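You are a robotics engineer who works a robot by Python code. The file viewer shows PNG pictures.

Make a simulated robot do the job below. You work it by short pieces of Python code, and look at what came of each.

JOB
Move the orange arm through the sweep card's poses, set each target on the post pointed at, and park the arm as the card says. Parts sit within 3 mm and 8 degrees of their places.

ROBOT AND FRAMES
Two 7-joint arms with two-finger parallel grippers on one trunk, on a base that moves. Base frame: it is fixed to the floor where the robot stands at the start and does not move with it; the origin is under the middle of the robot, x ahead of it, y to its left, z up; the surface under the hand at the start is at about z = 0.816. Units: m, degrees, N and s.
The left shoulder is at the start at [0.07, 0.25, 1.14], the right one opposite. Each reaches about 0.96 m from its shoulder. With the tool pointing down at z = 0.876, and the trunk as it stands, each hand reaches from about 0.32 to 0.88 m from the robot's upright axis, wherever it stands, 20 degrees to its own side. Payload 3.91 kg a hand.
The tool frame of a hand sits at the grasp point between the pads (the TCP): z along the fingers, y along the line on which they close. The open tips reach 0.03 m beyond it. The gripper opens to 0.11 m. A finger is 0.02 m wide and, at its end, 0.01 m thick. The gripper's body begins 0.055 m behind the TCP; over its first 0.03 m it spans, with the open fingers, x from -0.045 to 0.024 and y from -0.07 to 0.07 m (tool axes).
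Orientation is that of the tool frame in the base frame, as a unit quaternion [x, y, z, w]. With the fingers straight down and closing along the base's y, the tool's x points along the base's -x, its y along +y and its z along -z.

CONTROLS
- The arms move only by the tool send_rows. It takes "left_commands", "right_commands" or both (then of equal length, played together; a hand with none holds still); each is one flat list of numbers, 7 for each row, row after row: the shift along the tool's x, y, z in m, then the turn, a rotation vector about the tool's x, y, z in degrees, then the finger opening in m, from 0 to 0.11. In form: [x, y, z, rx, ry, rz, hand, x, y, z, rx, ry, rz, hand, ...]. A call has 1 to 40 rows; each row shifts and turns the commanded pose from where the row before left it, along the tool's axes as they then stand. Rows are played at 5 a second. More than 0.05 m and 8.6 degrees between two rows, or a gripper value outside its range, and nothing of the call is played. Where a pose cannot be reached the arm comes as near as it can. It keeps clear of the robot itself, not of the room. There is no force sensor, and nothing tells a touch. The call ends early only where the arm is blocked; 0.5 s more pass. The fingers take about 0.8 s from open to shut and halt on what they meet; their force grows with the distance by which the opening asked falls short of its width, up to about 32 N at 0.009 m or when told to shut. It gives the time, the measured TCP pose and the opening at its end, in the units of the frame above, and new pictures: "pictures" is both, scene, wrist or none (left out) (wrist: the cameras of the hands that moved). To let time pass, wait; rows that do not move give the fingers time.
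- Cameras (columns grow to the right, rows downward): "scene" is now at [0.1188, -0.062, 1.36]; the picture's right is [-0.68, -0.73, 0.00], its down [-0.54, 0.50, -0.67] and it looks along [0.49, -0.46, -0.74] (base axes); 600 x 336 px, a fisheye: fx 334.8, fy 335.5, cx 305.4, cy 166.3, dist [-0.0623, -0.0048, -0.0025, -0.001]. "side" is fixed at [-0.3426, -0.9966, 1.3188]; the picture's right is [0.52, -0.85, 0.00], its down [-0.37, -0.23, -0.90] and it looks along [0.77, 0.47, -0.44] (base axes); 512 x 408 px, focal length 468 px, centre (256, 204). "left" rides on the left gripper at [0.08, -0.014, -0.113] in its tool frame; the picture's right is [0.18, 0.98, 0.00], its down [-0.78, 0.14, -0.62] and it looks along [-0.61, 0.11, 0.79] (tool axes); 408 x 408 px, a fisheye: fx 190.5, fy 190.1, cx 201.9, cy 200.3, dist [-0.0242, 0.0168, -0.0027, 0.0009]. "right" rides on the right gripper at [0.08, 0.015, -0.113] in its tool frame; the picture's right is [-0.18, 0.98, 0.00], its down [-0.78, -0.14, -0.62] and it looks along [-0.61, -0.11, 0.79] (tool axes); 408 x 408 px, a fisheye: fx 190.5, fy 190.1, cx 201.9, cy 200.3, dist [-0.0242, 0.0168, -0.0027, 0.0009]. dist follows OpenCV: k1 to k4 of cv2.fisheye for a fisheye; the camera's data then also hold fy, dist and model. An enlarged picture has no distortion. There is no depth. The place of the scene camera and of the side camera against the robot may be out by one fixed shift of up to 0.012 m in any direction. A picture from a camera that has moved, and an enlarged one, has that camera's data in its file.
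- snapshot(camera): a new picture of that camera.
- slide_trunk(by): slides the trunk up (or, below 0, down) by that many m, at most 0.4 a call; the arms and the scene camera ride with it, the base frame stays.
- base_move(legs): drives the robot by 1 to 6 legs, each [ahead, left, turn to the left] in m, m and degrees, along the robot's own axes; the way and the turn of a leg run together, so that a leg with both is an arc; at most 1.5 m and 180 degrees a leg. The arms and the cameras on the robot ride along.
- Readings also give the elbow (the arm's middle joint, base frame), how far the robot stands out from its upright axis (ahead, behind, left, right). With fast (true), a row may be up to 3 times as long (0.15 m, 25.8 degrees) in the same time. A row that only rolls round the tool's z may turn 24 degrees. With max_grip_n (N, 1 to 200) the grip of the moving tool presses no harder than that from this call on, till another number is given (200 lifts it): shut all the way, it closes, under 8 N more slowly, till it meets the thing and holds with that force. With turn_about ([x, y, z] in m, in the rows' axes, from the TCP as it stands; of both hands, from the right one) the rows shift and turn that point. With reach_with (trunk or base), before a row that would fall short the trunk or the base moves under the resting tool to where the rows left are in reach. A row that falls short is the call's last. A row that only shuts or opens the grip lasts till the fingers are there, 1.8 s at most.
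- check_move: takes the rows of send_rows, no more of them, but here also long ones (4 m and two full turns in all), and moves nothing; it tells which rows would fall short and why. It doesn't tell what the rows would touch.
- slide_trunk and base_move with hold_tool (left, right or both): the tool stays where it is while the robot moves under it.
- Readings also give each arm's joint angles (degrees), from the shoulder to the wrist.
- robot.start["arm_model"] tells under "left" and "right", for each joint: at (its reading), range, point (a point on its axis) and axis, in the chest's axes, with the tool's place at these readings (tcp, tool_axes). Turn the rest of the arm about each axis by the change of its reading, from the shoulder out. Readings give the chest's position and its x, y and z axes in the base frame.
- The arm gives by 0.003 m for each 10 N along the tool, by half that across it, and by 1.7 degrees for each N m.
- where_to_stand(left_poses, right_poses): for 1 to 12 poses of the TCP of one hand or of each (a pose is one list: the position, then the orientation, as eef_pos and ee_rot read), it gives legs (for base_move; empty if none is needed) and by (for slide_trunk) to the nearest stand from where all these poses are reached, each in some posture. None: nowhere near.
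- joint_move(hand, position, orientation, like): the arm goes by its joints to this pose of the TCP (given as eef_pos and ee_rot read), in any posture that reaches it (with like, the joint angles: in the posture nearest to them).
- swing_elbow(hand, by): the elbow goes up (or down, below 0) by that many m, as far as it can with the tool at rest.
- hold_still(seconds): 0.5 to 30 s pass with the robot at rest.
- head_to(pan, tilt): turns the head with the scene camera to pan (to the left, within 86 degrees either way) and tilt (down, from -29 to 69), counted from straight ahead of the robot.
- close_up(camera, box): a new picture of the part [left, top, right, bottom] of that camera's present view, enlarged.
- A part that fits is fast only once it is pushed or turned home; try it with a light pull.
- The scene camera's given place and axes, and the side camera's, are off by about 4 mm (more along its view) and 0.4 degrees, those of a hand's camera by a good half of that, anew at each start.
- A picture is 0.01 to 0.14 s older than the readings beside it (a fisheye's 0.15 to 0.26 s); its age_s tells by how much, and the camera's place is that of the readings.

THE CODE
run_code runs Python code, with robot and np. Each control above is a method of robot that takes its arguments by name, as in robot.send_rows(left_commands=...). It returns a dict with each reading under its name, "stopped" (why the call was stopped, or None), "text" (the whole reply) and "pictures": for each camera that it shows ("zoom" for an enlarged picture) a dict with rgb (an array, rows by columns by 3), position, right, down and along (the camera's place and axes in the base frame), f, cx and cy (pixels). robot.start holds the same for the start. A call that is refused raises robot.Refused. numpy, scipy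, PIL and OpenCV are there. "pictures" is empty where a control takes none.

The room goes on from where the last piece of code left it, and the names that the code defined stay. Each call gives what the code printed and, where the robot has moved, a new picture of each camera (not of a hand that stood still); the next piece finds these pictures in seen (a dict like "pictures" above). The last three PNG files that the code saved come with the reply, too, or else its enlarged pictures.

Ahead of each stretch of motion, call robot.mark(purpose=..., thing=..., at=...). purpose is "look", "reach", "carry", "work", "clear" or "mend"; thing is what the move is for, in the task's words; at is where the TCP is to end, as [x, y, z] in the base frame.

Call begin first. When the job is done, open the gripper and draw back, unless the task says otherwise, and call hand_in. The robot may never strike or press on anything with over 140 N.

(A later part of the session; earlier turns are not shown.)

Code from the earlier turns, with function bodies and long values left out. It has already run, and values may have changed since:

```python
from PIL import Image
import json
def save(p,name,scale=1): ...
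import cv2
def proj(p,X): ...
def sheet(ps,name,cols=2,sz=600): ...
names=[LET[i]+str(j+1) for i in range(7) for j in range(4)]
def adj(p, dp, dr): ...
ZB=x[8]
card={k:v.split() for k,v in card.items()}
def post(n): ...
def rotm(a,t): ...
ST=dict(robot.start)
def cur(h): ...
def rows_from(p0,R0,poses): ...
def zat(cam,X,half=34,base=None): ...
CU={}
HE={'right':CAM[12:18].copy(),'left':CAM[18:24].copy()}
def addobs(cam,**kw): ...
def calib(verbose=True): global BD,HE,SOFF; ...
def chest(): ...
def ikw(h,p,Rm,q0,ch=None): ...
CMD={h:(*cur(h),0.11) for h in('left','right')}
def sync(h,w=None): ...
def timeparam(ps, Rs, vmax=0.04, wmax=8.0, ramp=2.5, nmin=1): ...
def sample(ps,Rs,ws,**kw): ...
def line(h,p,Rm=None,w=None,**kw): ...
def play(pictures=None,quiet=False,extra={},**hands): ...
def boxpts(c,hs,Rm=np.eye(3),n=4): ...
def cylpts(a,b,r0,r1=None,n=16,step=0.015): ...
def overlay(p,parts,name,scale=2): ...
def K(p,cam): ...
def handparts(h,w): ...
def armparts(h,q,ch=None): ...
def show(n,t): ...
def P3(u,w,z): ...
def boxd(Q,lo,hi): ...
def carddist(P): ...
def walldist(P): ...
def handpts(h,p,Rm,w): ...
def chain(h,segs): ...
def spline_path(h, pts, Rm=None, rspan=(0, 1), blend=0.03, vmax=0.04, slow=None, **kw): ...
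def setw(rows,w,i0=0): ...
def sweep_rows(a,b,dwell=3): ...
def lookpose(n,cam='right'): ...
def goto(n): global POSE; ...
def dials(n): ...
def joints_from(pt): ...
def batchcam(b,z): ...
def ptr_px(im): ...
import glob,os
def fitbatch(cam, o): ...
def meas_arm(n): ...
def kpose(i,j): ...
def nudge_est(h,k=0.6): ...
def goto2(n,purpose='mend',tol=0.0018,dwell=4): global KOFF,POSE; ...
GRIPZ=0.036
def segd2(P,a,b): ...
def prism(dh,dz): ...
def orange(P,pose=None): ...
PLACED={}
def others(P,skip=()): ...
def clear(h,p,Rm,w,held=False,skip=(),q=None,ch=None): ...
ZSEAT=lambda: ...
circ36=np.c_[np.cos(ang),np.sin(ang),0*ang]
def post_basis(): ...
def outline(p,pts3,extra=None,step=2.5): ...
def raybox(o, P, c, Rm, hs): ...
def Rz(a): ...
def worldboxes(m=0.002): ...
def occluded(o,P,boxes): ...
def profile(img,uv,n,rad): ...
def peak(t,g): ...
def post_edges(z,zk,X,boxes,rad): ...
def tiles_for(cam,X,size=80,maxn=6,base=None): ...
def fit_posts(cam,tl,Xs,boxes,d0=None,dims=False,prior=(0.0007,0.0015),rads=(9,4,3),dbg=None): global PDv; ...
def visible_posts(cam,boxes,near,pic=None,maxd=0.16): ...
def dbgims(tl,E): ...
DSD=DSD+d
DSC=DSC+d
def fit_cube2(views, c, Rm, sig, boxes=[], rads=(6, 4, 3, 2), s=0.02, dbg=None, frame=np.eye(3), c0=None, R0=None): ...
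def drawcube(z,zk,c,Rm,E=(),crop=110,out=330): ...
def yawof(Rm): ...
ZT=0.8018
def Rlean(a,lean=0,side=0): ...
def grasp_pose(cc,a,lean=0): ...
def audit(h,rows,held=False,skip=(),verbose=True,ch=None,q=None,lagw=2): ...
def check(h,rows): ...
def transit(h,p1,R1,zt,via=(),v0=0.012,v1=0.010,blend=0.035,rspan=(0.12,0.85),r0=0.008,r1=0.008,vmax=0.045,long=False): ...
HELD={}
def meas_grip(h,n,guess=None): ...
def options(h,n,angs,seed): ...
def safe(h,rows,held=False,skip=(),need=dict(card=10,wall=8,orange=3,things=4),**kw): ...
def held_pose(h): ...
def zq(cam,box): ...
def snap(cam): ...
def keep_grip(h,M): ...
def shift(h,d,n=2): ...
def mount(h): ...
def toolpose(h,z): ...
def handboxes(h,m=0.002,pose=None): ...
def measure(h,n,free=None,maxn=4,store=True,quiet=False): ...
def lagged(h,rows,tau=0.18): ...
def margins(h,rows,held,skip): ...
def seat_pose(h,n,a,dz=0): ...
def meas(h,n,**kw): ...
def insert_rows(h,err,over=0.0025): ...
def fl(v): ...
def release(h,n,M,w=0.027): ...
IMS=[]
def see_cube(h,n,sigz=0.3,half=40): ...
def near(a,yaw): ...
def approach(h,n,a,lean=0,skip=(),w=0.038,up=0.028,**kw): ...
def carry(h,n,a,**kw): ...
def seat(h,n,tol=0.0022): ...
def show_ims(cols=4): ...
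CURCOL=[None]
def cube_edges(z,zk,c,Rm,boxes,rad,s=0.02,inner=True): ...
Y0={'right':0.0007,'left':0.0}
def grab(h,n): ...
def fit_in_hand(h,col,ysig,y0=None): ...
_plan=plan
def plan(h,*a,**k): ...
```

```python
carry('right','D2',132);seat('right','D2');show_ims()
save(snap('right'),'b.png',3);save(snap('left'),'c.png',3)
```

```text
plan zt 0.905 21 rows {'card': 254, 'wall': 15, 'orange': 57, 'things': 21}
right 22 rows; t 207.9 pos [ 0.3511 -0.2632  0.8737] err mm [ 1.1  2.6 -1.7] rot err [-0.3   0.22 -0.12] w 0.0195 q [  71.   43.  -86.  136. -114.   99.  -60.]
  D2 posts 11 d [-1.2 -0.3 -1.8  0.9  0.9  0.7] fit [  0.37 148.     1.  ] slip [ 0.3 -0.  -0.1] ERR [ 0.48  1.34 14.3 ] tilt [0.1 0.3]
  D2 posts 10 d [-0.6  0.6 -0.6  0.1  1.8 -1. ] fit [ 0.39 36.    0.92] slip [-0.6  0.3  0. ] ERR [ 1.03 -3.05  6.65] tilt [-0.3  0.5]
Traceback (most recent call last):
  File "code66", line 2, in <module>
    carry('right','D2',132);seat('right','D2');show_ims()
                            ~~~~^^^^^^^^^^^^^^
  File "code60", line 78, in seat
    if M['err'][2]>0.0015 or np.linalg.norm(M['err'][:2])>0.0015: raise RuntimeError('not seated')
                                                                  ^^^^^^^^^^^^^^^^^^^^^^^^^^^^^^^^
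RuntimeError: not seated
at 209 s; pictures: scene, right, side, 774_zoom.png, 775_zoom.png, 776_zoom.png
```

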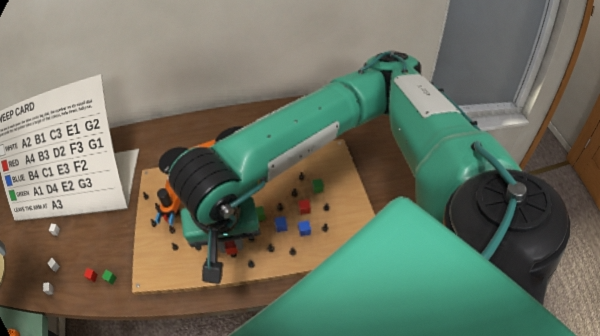

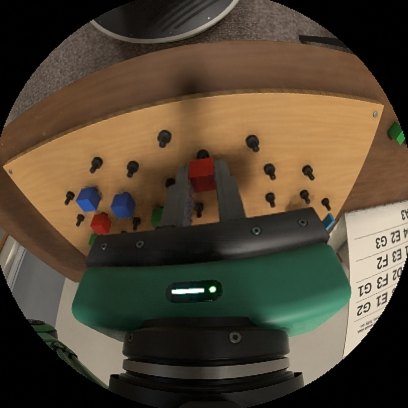

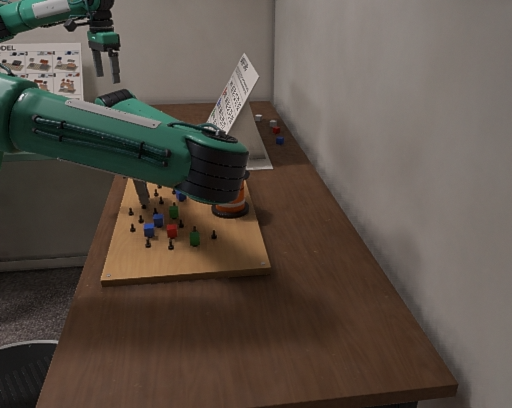

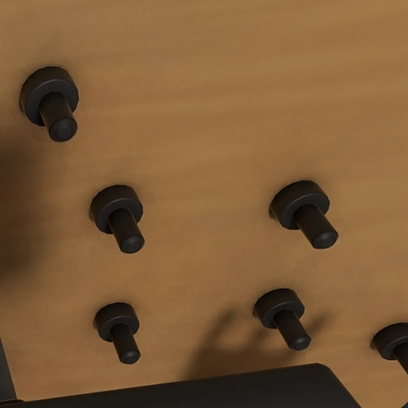

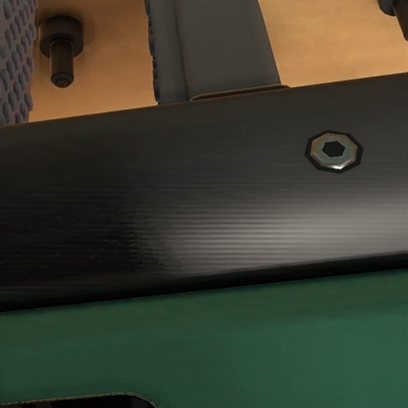

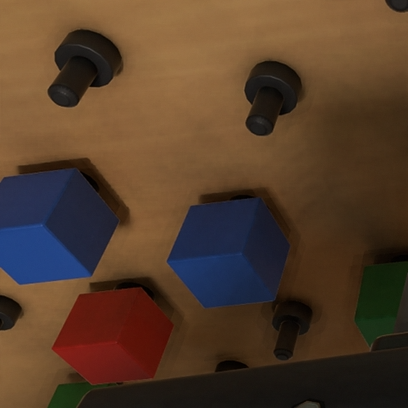

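```python
print(cur('right')[0],(cur('right')[0]-CMD['right'][0])*1e3,ST['right_width'])
X=np.r_[post('D2'),0.84]
sheet([IMS[-2],IMS[-1],zat('right',X+[0,0,0.003],half=34),zat('side',X,half=25),cv2.resize(zat('scene',X,half=25)['rgb'],(408,408))],'a.png',3);IMS.clear()
```

```text
[ 0.3507 -0.2663  0.8647] [1.2267 0.8289 6.0493] 0.0198
at 209 s; pictures: a.png
```

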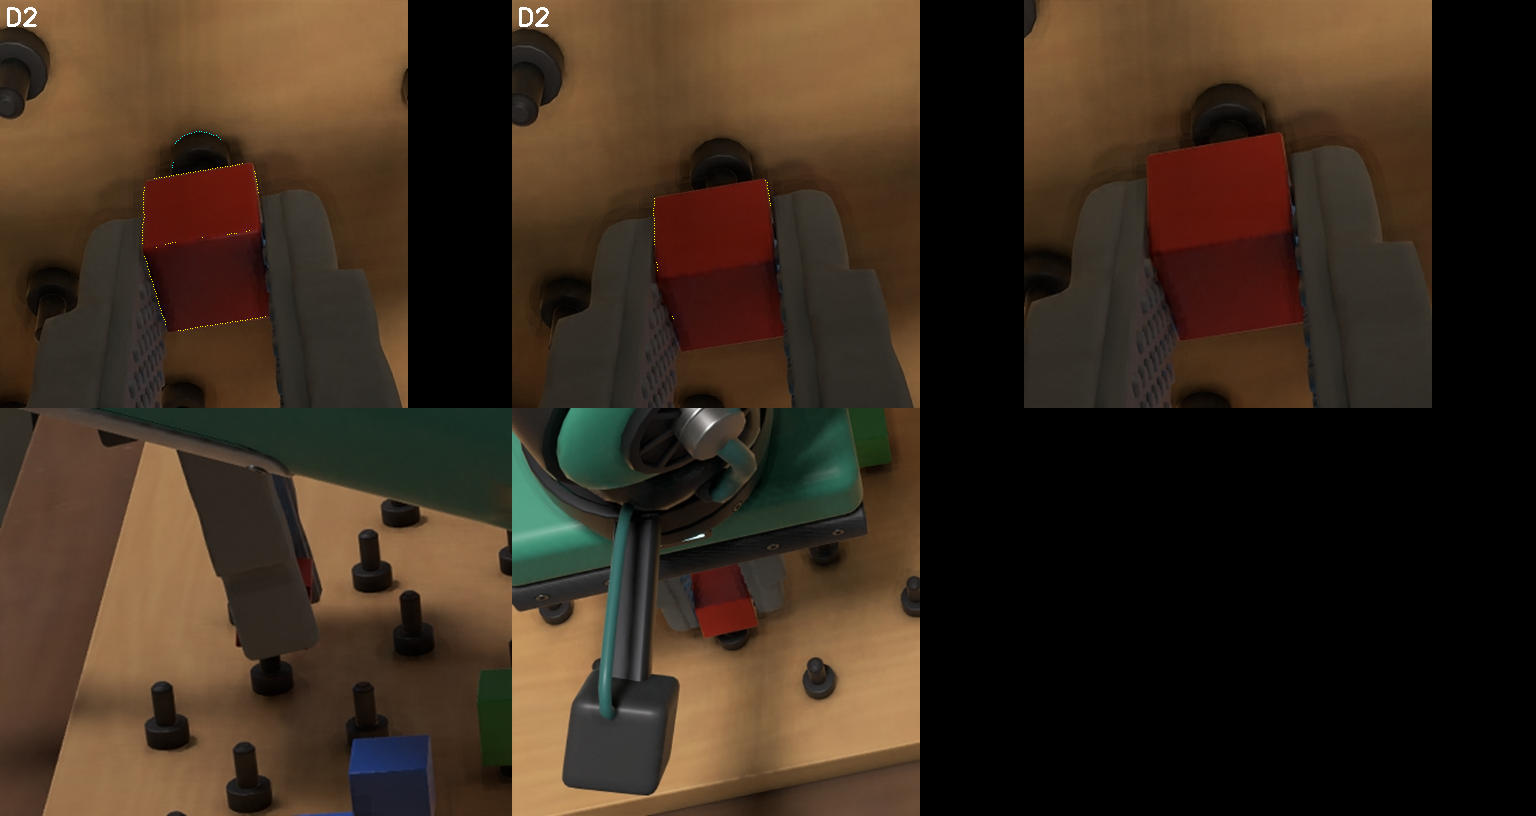

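```python
robot.mark(purpose='mend',thing='red target on post D2',at=fl(seat_pose('right','D2',132)[0]))
play(right=shift('right',[0,0,0.018],4))
h='right';H=HELD[h];CURCOL[0]='red'
def cam_fix(h,cc):
    pic=snap(h);pose=toolpose(h,pic);bx=handboxes(h,0.0025,pose)+worldboxes()+[(cc,np.eye(3),np.full(3,0.017))]
    vis,pic=visible_posts(h,bx,cc,pic,maxd=0.19);Xs=np.array([np.r_[post(k),ZB] for k in vis]);tl=tiles_for(h,Xs+[0,0,0.008],base=pic,maxn=4)
    d,n_,e_=fit_posts(h,tl,Xs,bx,prior=(0.001,0.0012));z=zat(h,cc,half=36,base=pic);hh=HE[h]+d;zk=adj(z,hh[:3],hh[3:]);z0=K(z,h)
    dR=np.c_[zk['right'],zk['down'],zk['along']]@np.c_[z0['right'],z0['down'],z0['along']].T;p,Rm=toolpose(h,z)
    return z,zk,(zk['position']+dR@(p-z0['position']),dR@Rm)
def fixed_view(cam,cc,bx,half=30):
    pic=snap(cam);z=zat(cam,cc,half=half,base=pic);vis=[n for n in names if n not in PLACED]
    Xs=np.array([np.r_[post(k),ZB] for k in vis]);d,n_,e_=fit_posts(cam,[(z,list(range(len(vis))))],Xs,bx,rads=(7,4,2),prior=(0.002,0.002))
    b=(DSC if cam=='scene' else DSD)+d;print(' ',cam,'posts',n_,round(e_,2),(d*1e3).round(1));return z,adj(z,b[:3],b[3:])
cc,Rc_=held_pose(h);z,zk,(p,Rm)=cam_fix(h,cc);bx=handboxes(h,0.0025,(p,Rm))+worldboxes()+[(cc,np.eye(3),np.full(3,0.017))]
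vs=fixed_view('scene',cc,bx,50);vd=fixed_view('side',cc,bx,34);a=np.degrees(np.arctan2(Rm[1,1],Rm[0,1]))+90;best=None
for pitch in(-20,-12,12,20):
    for up in(0.002,0.005):
        c0=p+Rm@(H['c']+[-0.001,0,-up]);R0=rotm(Rm[:,1],np.radians(pitch))@Rm@H['R'];E=[]
        f=fit_cube2([(z,zk),vs],c0,R0,[4,0.3,4,.05,10,.3],boxes=handboxes(h,-0.0005,(p,Rm)),rads=(14,9,5,3,2),dbg=E,frame=Rz(a))
        if f: print(pitch,up,(Rm.T@(f[0]-p)*1e3).round(1),np.degrees(Rz(a).T@f[1][:,2]).round(1)[:2],np.round(f[2:],2))
        if f and (best is None or f[3]*f[4]>best[0][3]*best[0][4]): best=(f,E)
f,E=best;sheet([drawcube(z,zk,f[0],f[1],E,crop=240,out=480),drawcube(*vs,f[0],f[1],E,crop=160,out=480),drawcube(*vd,f[0],f[1],crop=130,out=480)],'a.png',3)
```

```text
right 4 rows; t 210.6 pos [ 0.3497 -0.2661  0.8742] err mm [ 0.2  1.  -2.5] rot err [-0.2   0.18 -0.11] w 0.0197 q [  71.   43.  -86.  136. -114.   99.  -61.]
  scene posts 6 0.11 [ 0.4  0.1 -0.6  0.2 -0.1 -0.2]
  side posts 12 0.15 [-0.1 -0.2 -0.1 -0.2  0.1 -0.2]
-20 0.002 [ 3.9  1.4 17.5] [20.2 -0.2] [  0.29 116.     0.89]
-20 0.005 [ 0.5  0.7 20.2] [-8.9 -0.2] [  0.22 189.     0.98]
-12 0.002 [ 3.9  1.4 17.6] [20.3 -0.2] [  0.29 116.     0.87]
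-12 0.005 [ 0.5  0.7 20.3] [-8.5 -0.2] [  0.2  229.     0.99]
12 0.002 [ 0.5  0.7 20.3] [-8.5 -0.2] [  0.2  229.     0.99]
12 0.005 [ 0.5  0.7 20.3] [-8.5 -0.2] [  0.19 229.     0.98]
20 0.002 [ 0.5  0.7 20.3] [-8.5 -0.2] [  0.2  230.     0.98]
20 0.005 [ 0.5  0.7 20.3] [-8.5 -0.2] [  0.19 229.     0.98]
at 211 s; pictures: scene, right, side, a.png
```

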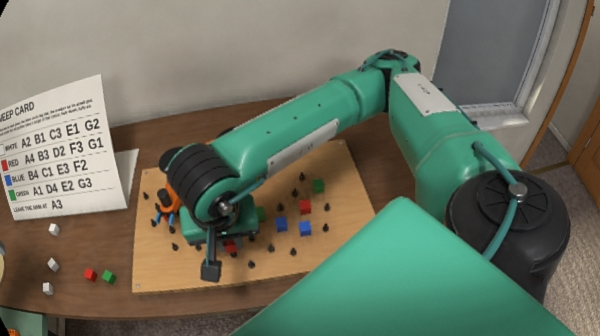

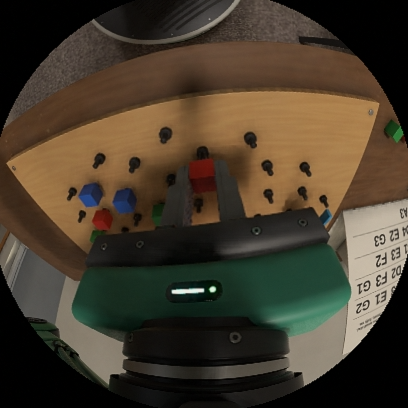

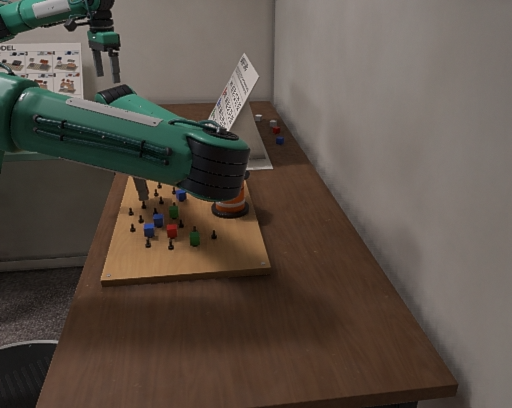

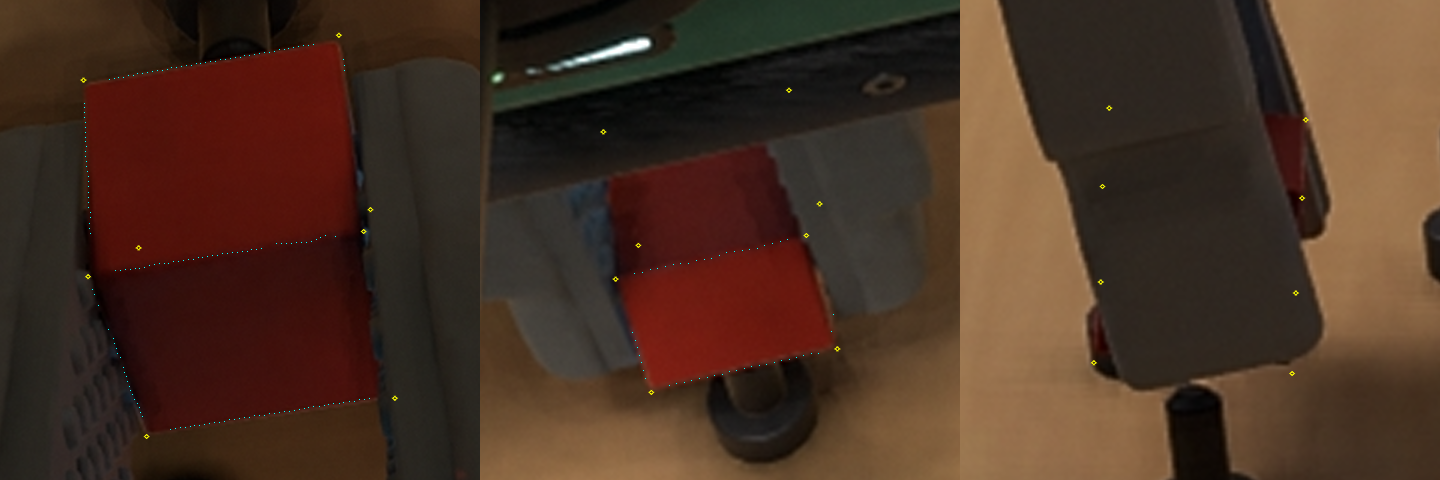

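```python
E=[];f=fit_cube2([(z,zk),vs,vd],f[0],f[1],[4,0.3,4,.05,10,.3],boxes=handboxes(h,-0.0003,(p,Rm)),rads=(4,3,2),dbg=E,frame=Rz(a))
print((Rm.T@(f[0]-p)*1e3).round(1),np.degrees(Rz(a).T@f[1][:,2]).round(1)[:2],np.round(f[2:],2),[len(e[2][0]) for e in E])
H['c']=Rm.T@(f[0]-p)+[0.0003,0,-0.0005];H['R']=Rm.T@f[1]
def seat(h,n,tol=0.0009,finish=True):
    assert n in card[CU[HELD[h]['n']]['col']] and n not in PLACED
    for k in range(5):
        M=meas(h,n,store=(k==0));assert M['np']>=2 and M['fit'][1]>60 and M['fit'][2]>0.85 and np.linalg.norm(M['err'][:2])<0.008,'poor measurement'
        e=np.linalg.norm(M['err'][:2]);z=M['err'][2]
        if k>0 and e<tol and z<0.0165: break
        assert k<4,'does not settle'
        dz=min(0.0140-z,0) if z>0.0128 else 0.0015
        play(**{h:shift(h,np.r_[-M['err'][:2]*(1 if k==0 else 0.85),dz],3)},quiet=True)
    IMS.append(M['im']);er=M['err']*[0.6,0.6,1];p,Rm,w=CMD[h];p1=p-np.r_[er[:2],0]
    play(**{h:[(p1-[0,0,zz],Rm,w) for zz in(er[2]-0.012,er[2]-0.009,er[2]-0.0055,er[2]-0.0015,er[2]+0.003,er[2]+0.003)]},quiet=True)
    M=meas(h,n,store=False);IMS.append(M['im'])
    if M['err'][2]>0.0015 or np.linalg.norm(M['err'][:2])>0.0015 or M['fit'][1]<60: raise RuntimeError('not seated')
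    if finish: release(h,n,M)
    return M
nudge_est('right',0.8);ph,Rh=seat_pose('right','D2',132,0.0195)
rows=line('right',ph,Rh,vmax=0.004,wmax=3.5,ramp=1.3);print([r[0][2].round(4) for r in rows]);safe('right',rows,True,('r2','D2'))
play(right=rows+[rows[-1]])
M=meas('right','D2');sheet([M['im'],zat('side',np.r_[post('D2'),0.84],half=25)],'a.png')
```

```text
[ 0.5  0.7 20.3] [-8.5 -0.2] [  0.19 228.     0.99] [177, 51]
[np.float64(0.8743), np.float64(0.8736), np.float64(0.8728), np.float64(0.8724)]
audit 4 rows; min mm (row): {'card': (255, 0), 'wall': (267, 3), 'orange': (81, 0), 'things': (21, 0)} ik 0.0002 q end [  72.   41.  -89.  139. -123.  103.  -57.]
right 5 rows; t 211.7 pos [ 0.347  -0.2636  0.8731] err mm [-0.7 -0.4  0.7] rot err [-0.02 -0.01 -0.26] w 0.0197 q [  72.   40.  -89.  140. -123.  104.  -56.]
  D2 posts 13 d [ 0.7  1.2  1.7  4.7  1.7 -1.1] fit [  0.26 165.     0.97] slip [-0.2 -0.1  0. ] ERR [ 1.75 -2.03 18.95] tilt [ 0. -0.]
at 212 s; pictures: scene, right, side, a.png
```

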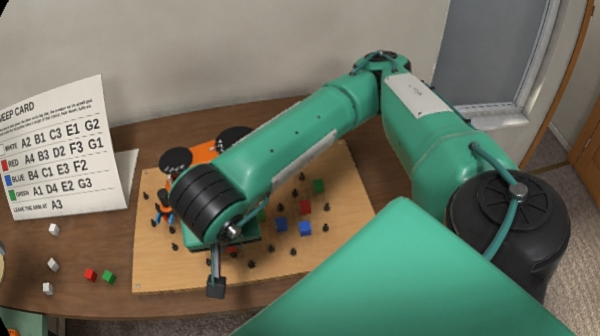

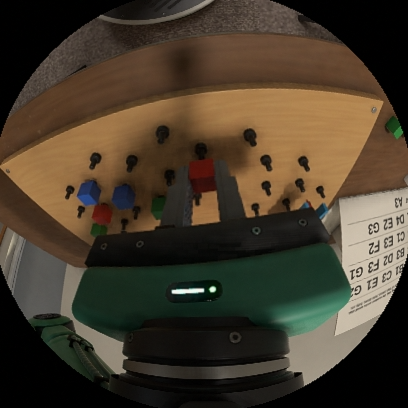

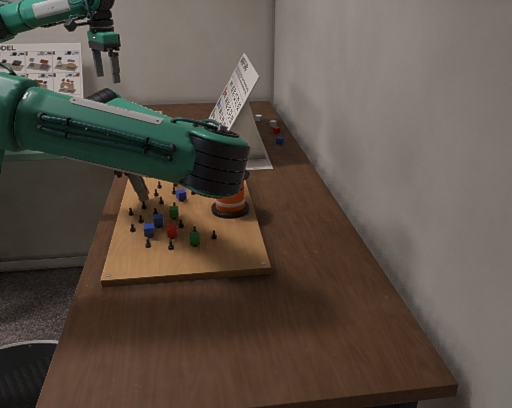

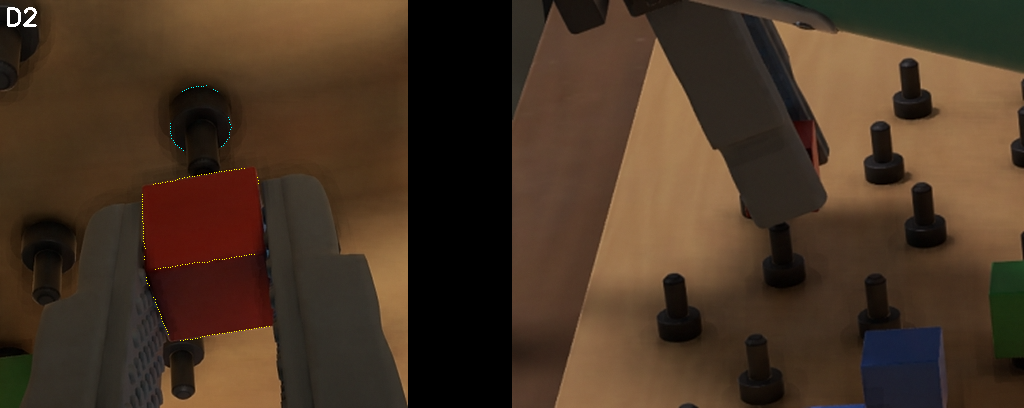

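```python
play(right=shift('right',np.r_[-M['err'][:2],0.0145-M['err'][2]],3)+[] ,quiet=True)
M=meas('right','D2',store=False)
bx=handboxes('right',0.0025,(M['tcp'],M['Rt']))+worldboxes()+[(M['c'],np.eye(3),np.full(3,0.017))];vd=fixed_view('side',M['c'],bx,34)
sheet([M['im'],drawcube(*vd,M['c'],M['R'],crop=110,out=660)],'a.png')
```

```text
D2 posts 11 d [-0.9  1.2  0.5  0.5  0.1  0.5] fit [  0.2  163.     0.98] slip [ 0. -0.  0.] ERR [-0.14 -0.37 14.9 ] tilt [-0.1  0. ]
  side posts 12 0.16 [ 0.1 -0.2 -0.  -0.3 -0.1  0.2]
at 213 s; pictures: scene, right, side, a.png
```

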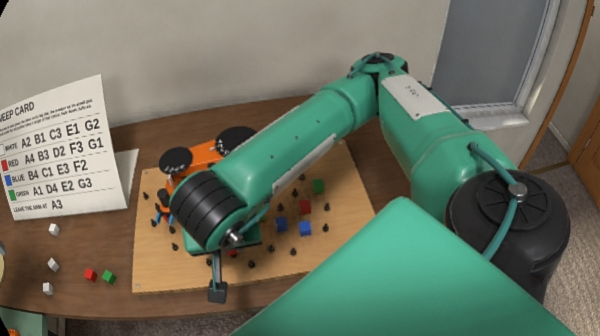

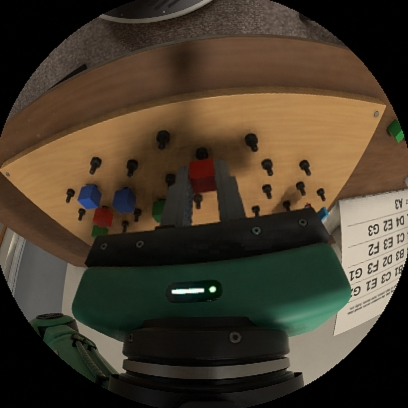

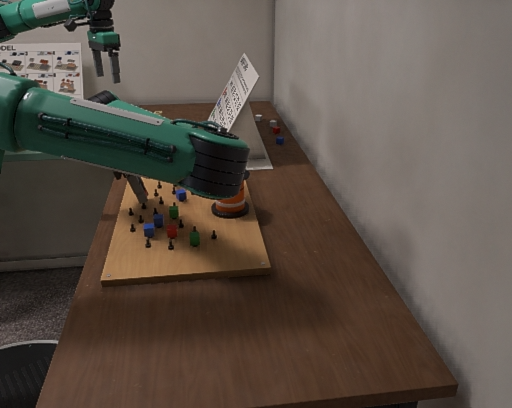

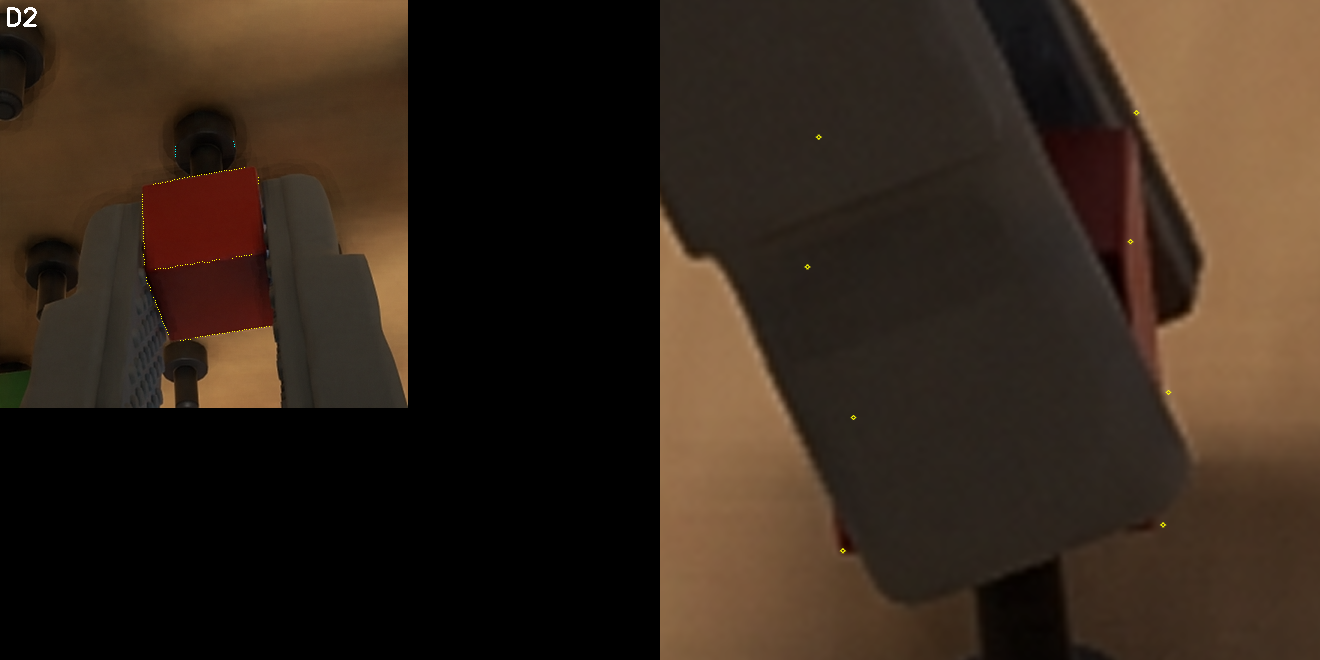

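```python
er=M['err']*[0.5,0.5,1];p,Rm,w=CMD['right'];p1=p-np.r_[er[:2],0]
play(right=[(p1-[0,0,zz],Rm,w) for zz in(er[2]-0.012,er[2]-0.009,er[2]-0.0055,er[2]-0.0015,er[2]+0.002,er[2]+0.002)])
M=meas('right','D2',store=False);assert M['err'][2]<0.0015 and M['fit'][1]>60
release('right','D2',M);Image.fromarray(M['im']).save('a.png')
save(snap('left'),'b.png',3)
```

```text
right 6 rows; t 213.9 pos [ 0.346  -0.2603  0.8531] err mm [-0.1  0.7  2. ] rot err [-0.06 -0.11 -0.25] w 0.0197 q [  70.   40.  -92.  139. -126.  102.  -56.]
  D2 posts 11 d [-1.1  0.9  1.6  1.6  2.6 -0.5] fit [  0.21 138.     0.99] slip [ 0. -0. -0.] ERR [-0.35  0.19 -0.3 ] tilt [-0.3  0.2]
at 215 s; pictures: scene, right, side, a.png, b.png
```

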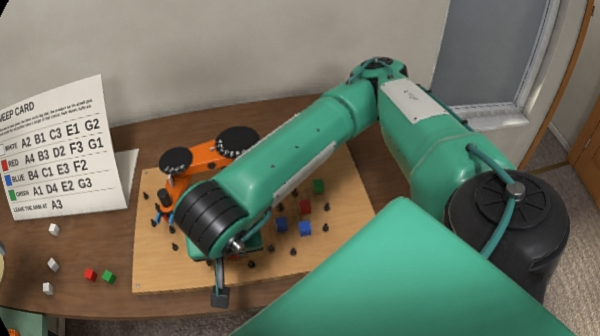

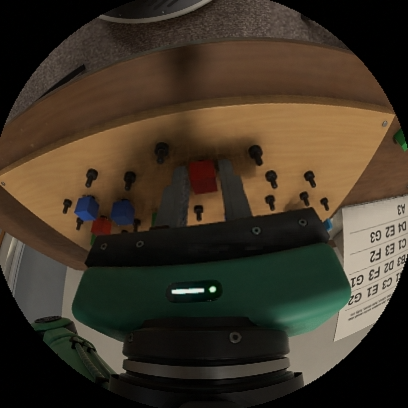

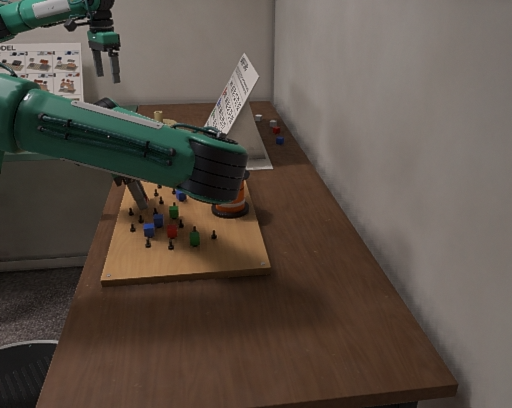

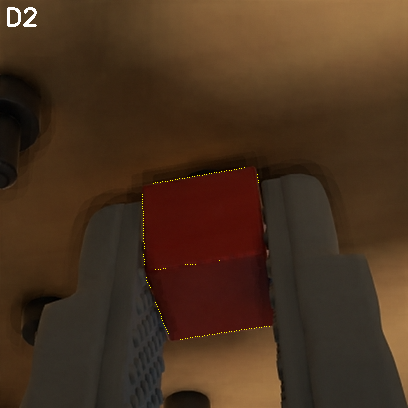

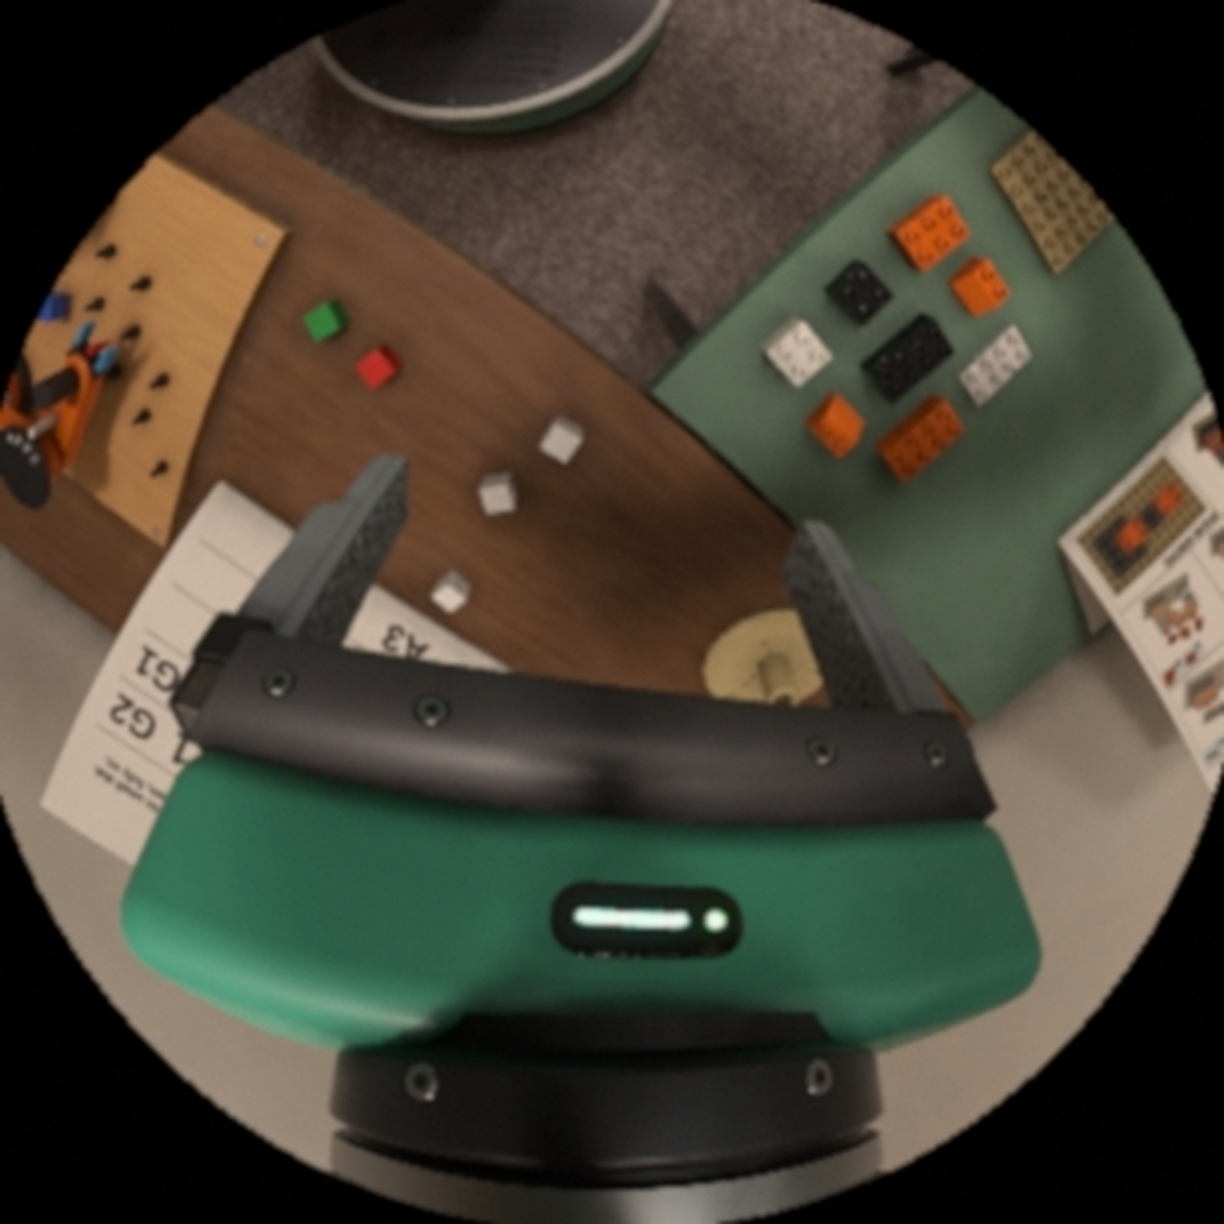

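```python
fs=sorted(os.listdir('pics'));print(len(fs));print([f for f in fs if 'right' in f][:60]);im=Image.open('pics/'+[f for f in fs if 'right' in f][2]);print(im.info)
```

```text
1632
['000_right.json', '000_right.png', '001_right.json', '001_right.png', '039_right.json', '039_right.png', '073_right.json', '073_right.png', '074_right.json', '074_right.png', '091_right.json', '091_right.png', '095_right.json', '095_right.png', '096_right.json', '096_right.png', '113_right.json', '113_right.png', '121_right.json', '121_right.png', '127_right.json', '127_right.png', '128_right.json', '128_right.png', '135_right.json', '135_right.png', '143_right.json', '143_right.png', '154_right.json', '154_right.png', '163_right.json', '163_right.png', '173_right.json', '173_right.png', '183_right.json', '183_right.png', '193_right.json', '193_right.png', '203_right.json', '203_right.png', '214_right.json', '214_right.png', '220_right.json', '220_right.png', '225_right.json', '225_right.png', '237_right.json', '237_right.png', '245_right.json', '245_right.png', '256_right.json', '256_right.png', '267_right.json', '267_right.png', '274_right.json', '274_right.png', '286_right.json', '286_right.png', '296_right.json', '296_right.png']
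Traceback (most recent call last):
  File "code72", line 2, in <module>
    fs=sorted(os.listdir('pics'));print(len(fs));print([f for f in fs if 'right' in f][:60]);im=Image.open('pics/'+[f for f in fs if 'right' in f][2]);print(im.info)
                                                                                                ~~~~~~~~~~^^^^^^^^^^^^^^^^^^^^^^^^^^^^^^^^^^^^^^^^^^^^
PIL.UnidentifiedImageError: cannot identify image file 'pics/001_right.json'
at 215 s; pictures: none, as the robot has not moved
```

```python
def load(k):
    j=json.load(open('pics/%s.json'%k));j['rgb']=np.array(Image.open('pics/%s.png'%k).convert('RGB'));return j
print({k:v for k,v in load('091_right').items() if k!='rgb'})
def dr(k):
    p=load(k);im=cv2.resize(p['rgb'],None,fx=2,fy=2,interpolation=cv2.INTER_CUBIC);im=(255*(im/255.)**0.6).astype(np.uint8)
    q={a:(np.array(b) if isinstance(b,list) else b) for a,b in p.items()}
    for zz,r,col in((0.25,0.28,(255,0,0)),(0.78,0.1,(255,255,0)),(0.78,0.2,(0,255,255))):
        uv=proj(q,np.array([0.032,0.016,zz])+circ36*r)*2;cv2.polylines(im,[uv.astype(np.int32)],True,col,1,cv2.LINE_AA)
    return im
sheet([dr('091_right'),dr('127_right'),dr('135_right'),dr('267_right')],'a.png')
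```

```text
{'position': [0.1577, -0.4444, 1.2385], 'right': [0.5051, 0.863, 0.0039], 'down': [0.6812, -0.4015, 0.6123], 'along': [0.53, -0.3066, -0.7906], 'f': 190.5, 'cx': 201.9, 'cy': 200.3, 'fy': 190.1, 'dist': [-0.0242, 0.0168, -0.0027, 0.0009], 'model': 'fisheye', 'age_s': 0.172}
at 215 s; pictures: a.png
```

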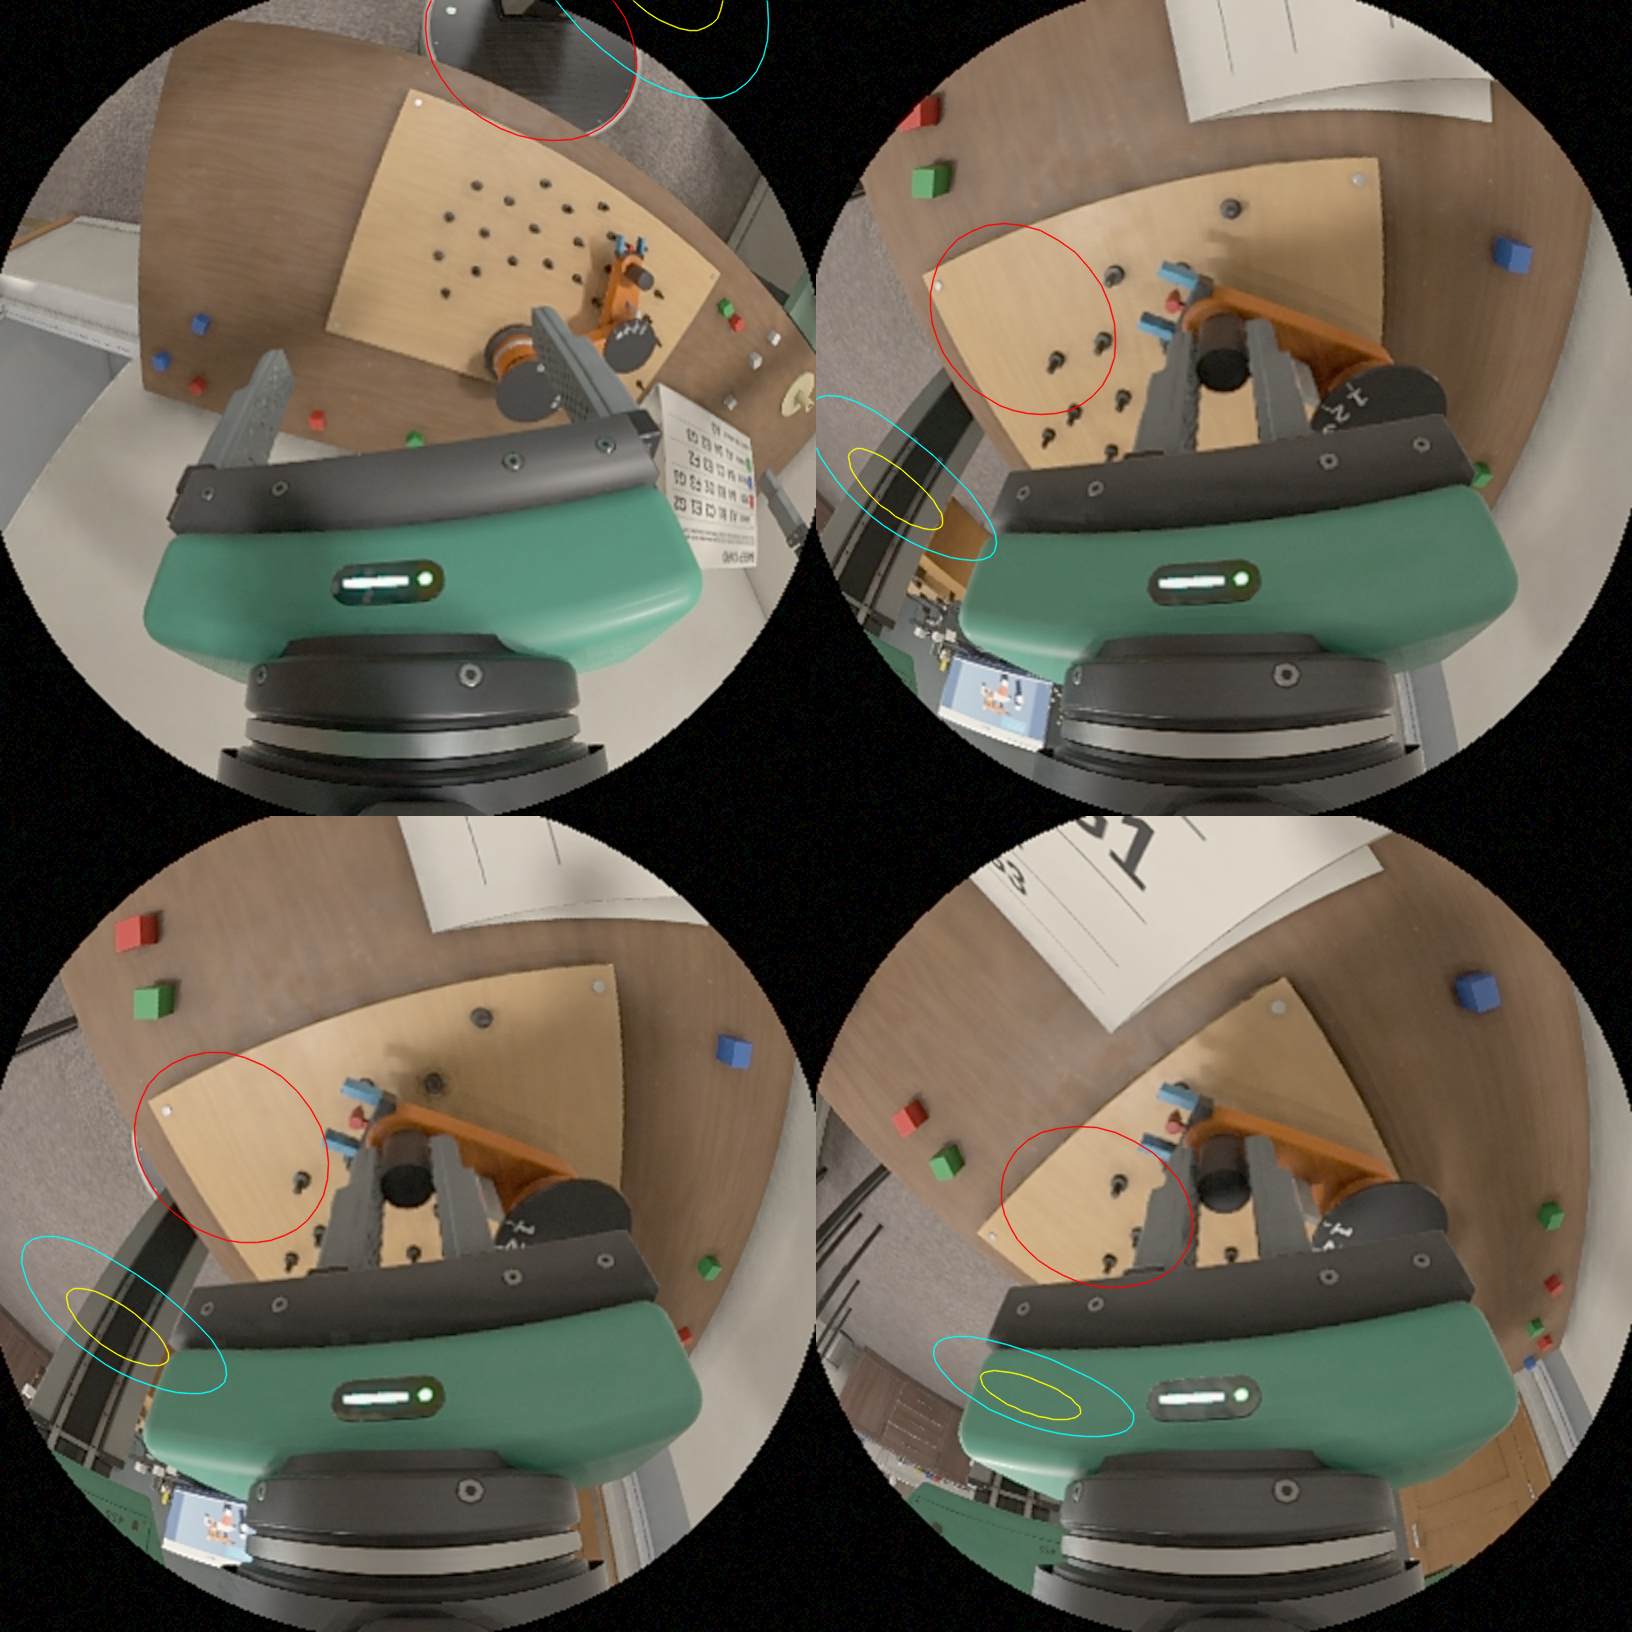

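```python
def tobase(v): return np.array([0.032,0.0163,0])+Rz(-20.1)@np.array(v)
o=[]
for k in('095_right','113_right','143_right','225_right'):
    p=load(k);q={a:(np.array(b) if isinstance(b,list) else b) for a,b in p.items()}
    im=cv2.resize(p['rgb'],None,fx=4,fy=4,interpolation=cv2.INTER_CUBIC);im=(255*(im/255.)**0.55).astype(np.uint8)
    for zz,col in((0.25,(255,0,0)),(0.78,(255,255,0))):
        for a,b in [((x,-0.1),(x,0.1)) for x in(-0.2,-0.1,0,0.1)]+[((-0.2,y),(0.1,y)) for y in(-0.1,0.1)]:
            uv=proj(q,np.array([tobase([a[0]+(b[0]-a[0])*t,a[1]+(b[1]-a[1])*t,zz]) for t in np.linspace(0,1,8)]))*4;cv2.polylines(im,[uv.astype(np.int32)],False,col,1,cv2.LINE_AA)
    o.append(im[:800,:900])
sheet(o,'a.png')
```

```text
at 215 s; pictures: a.png
```

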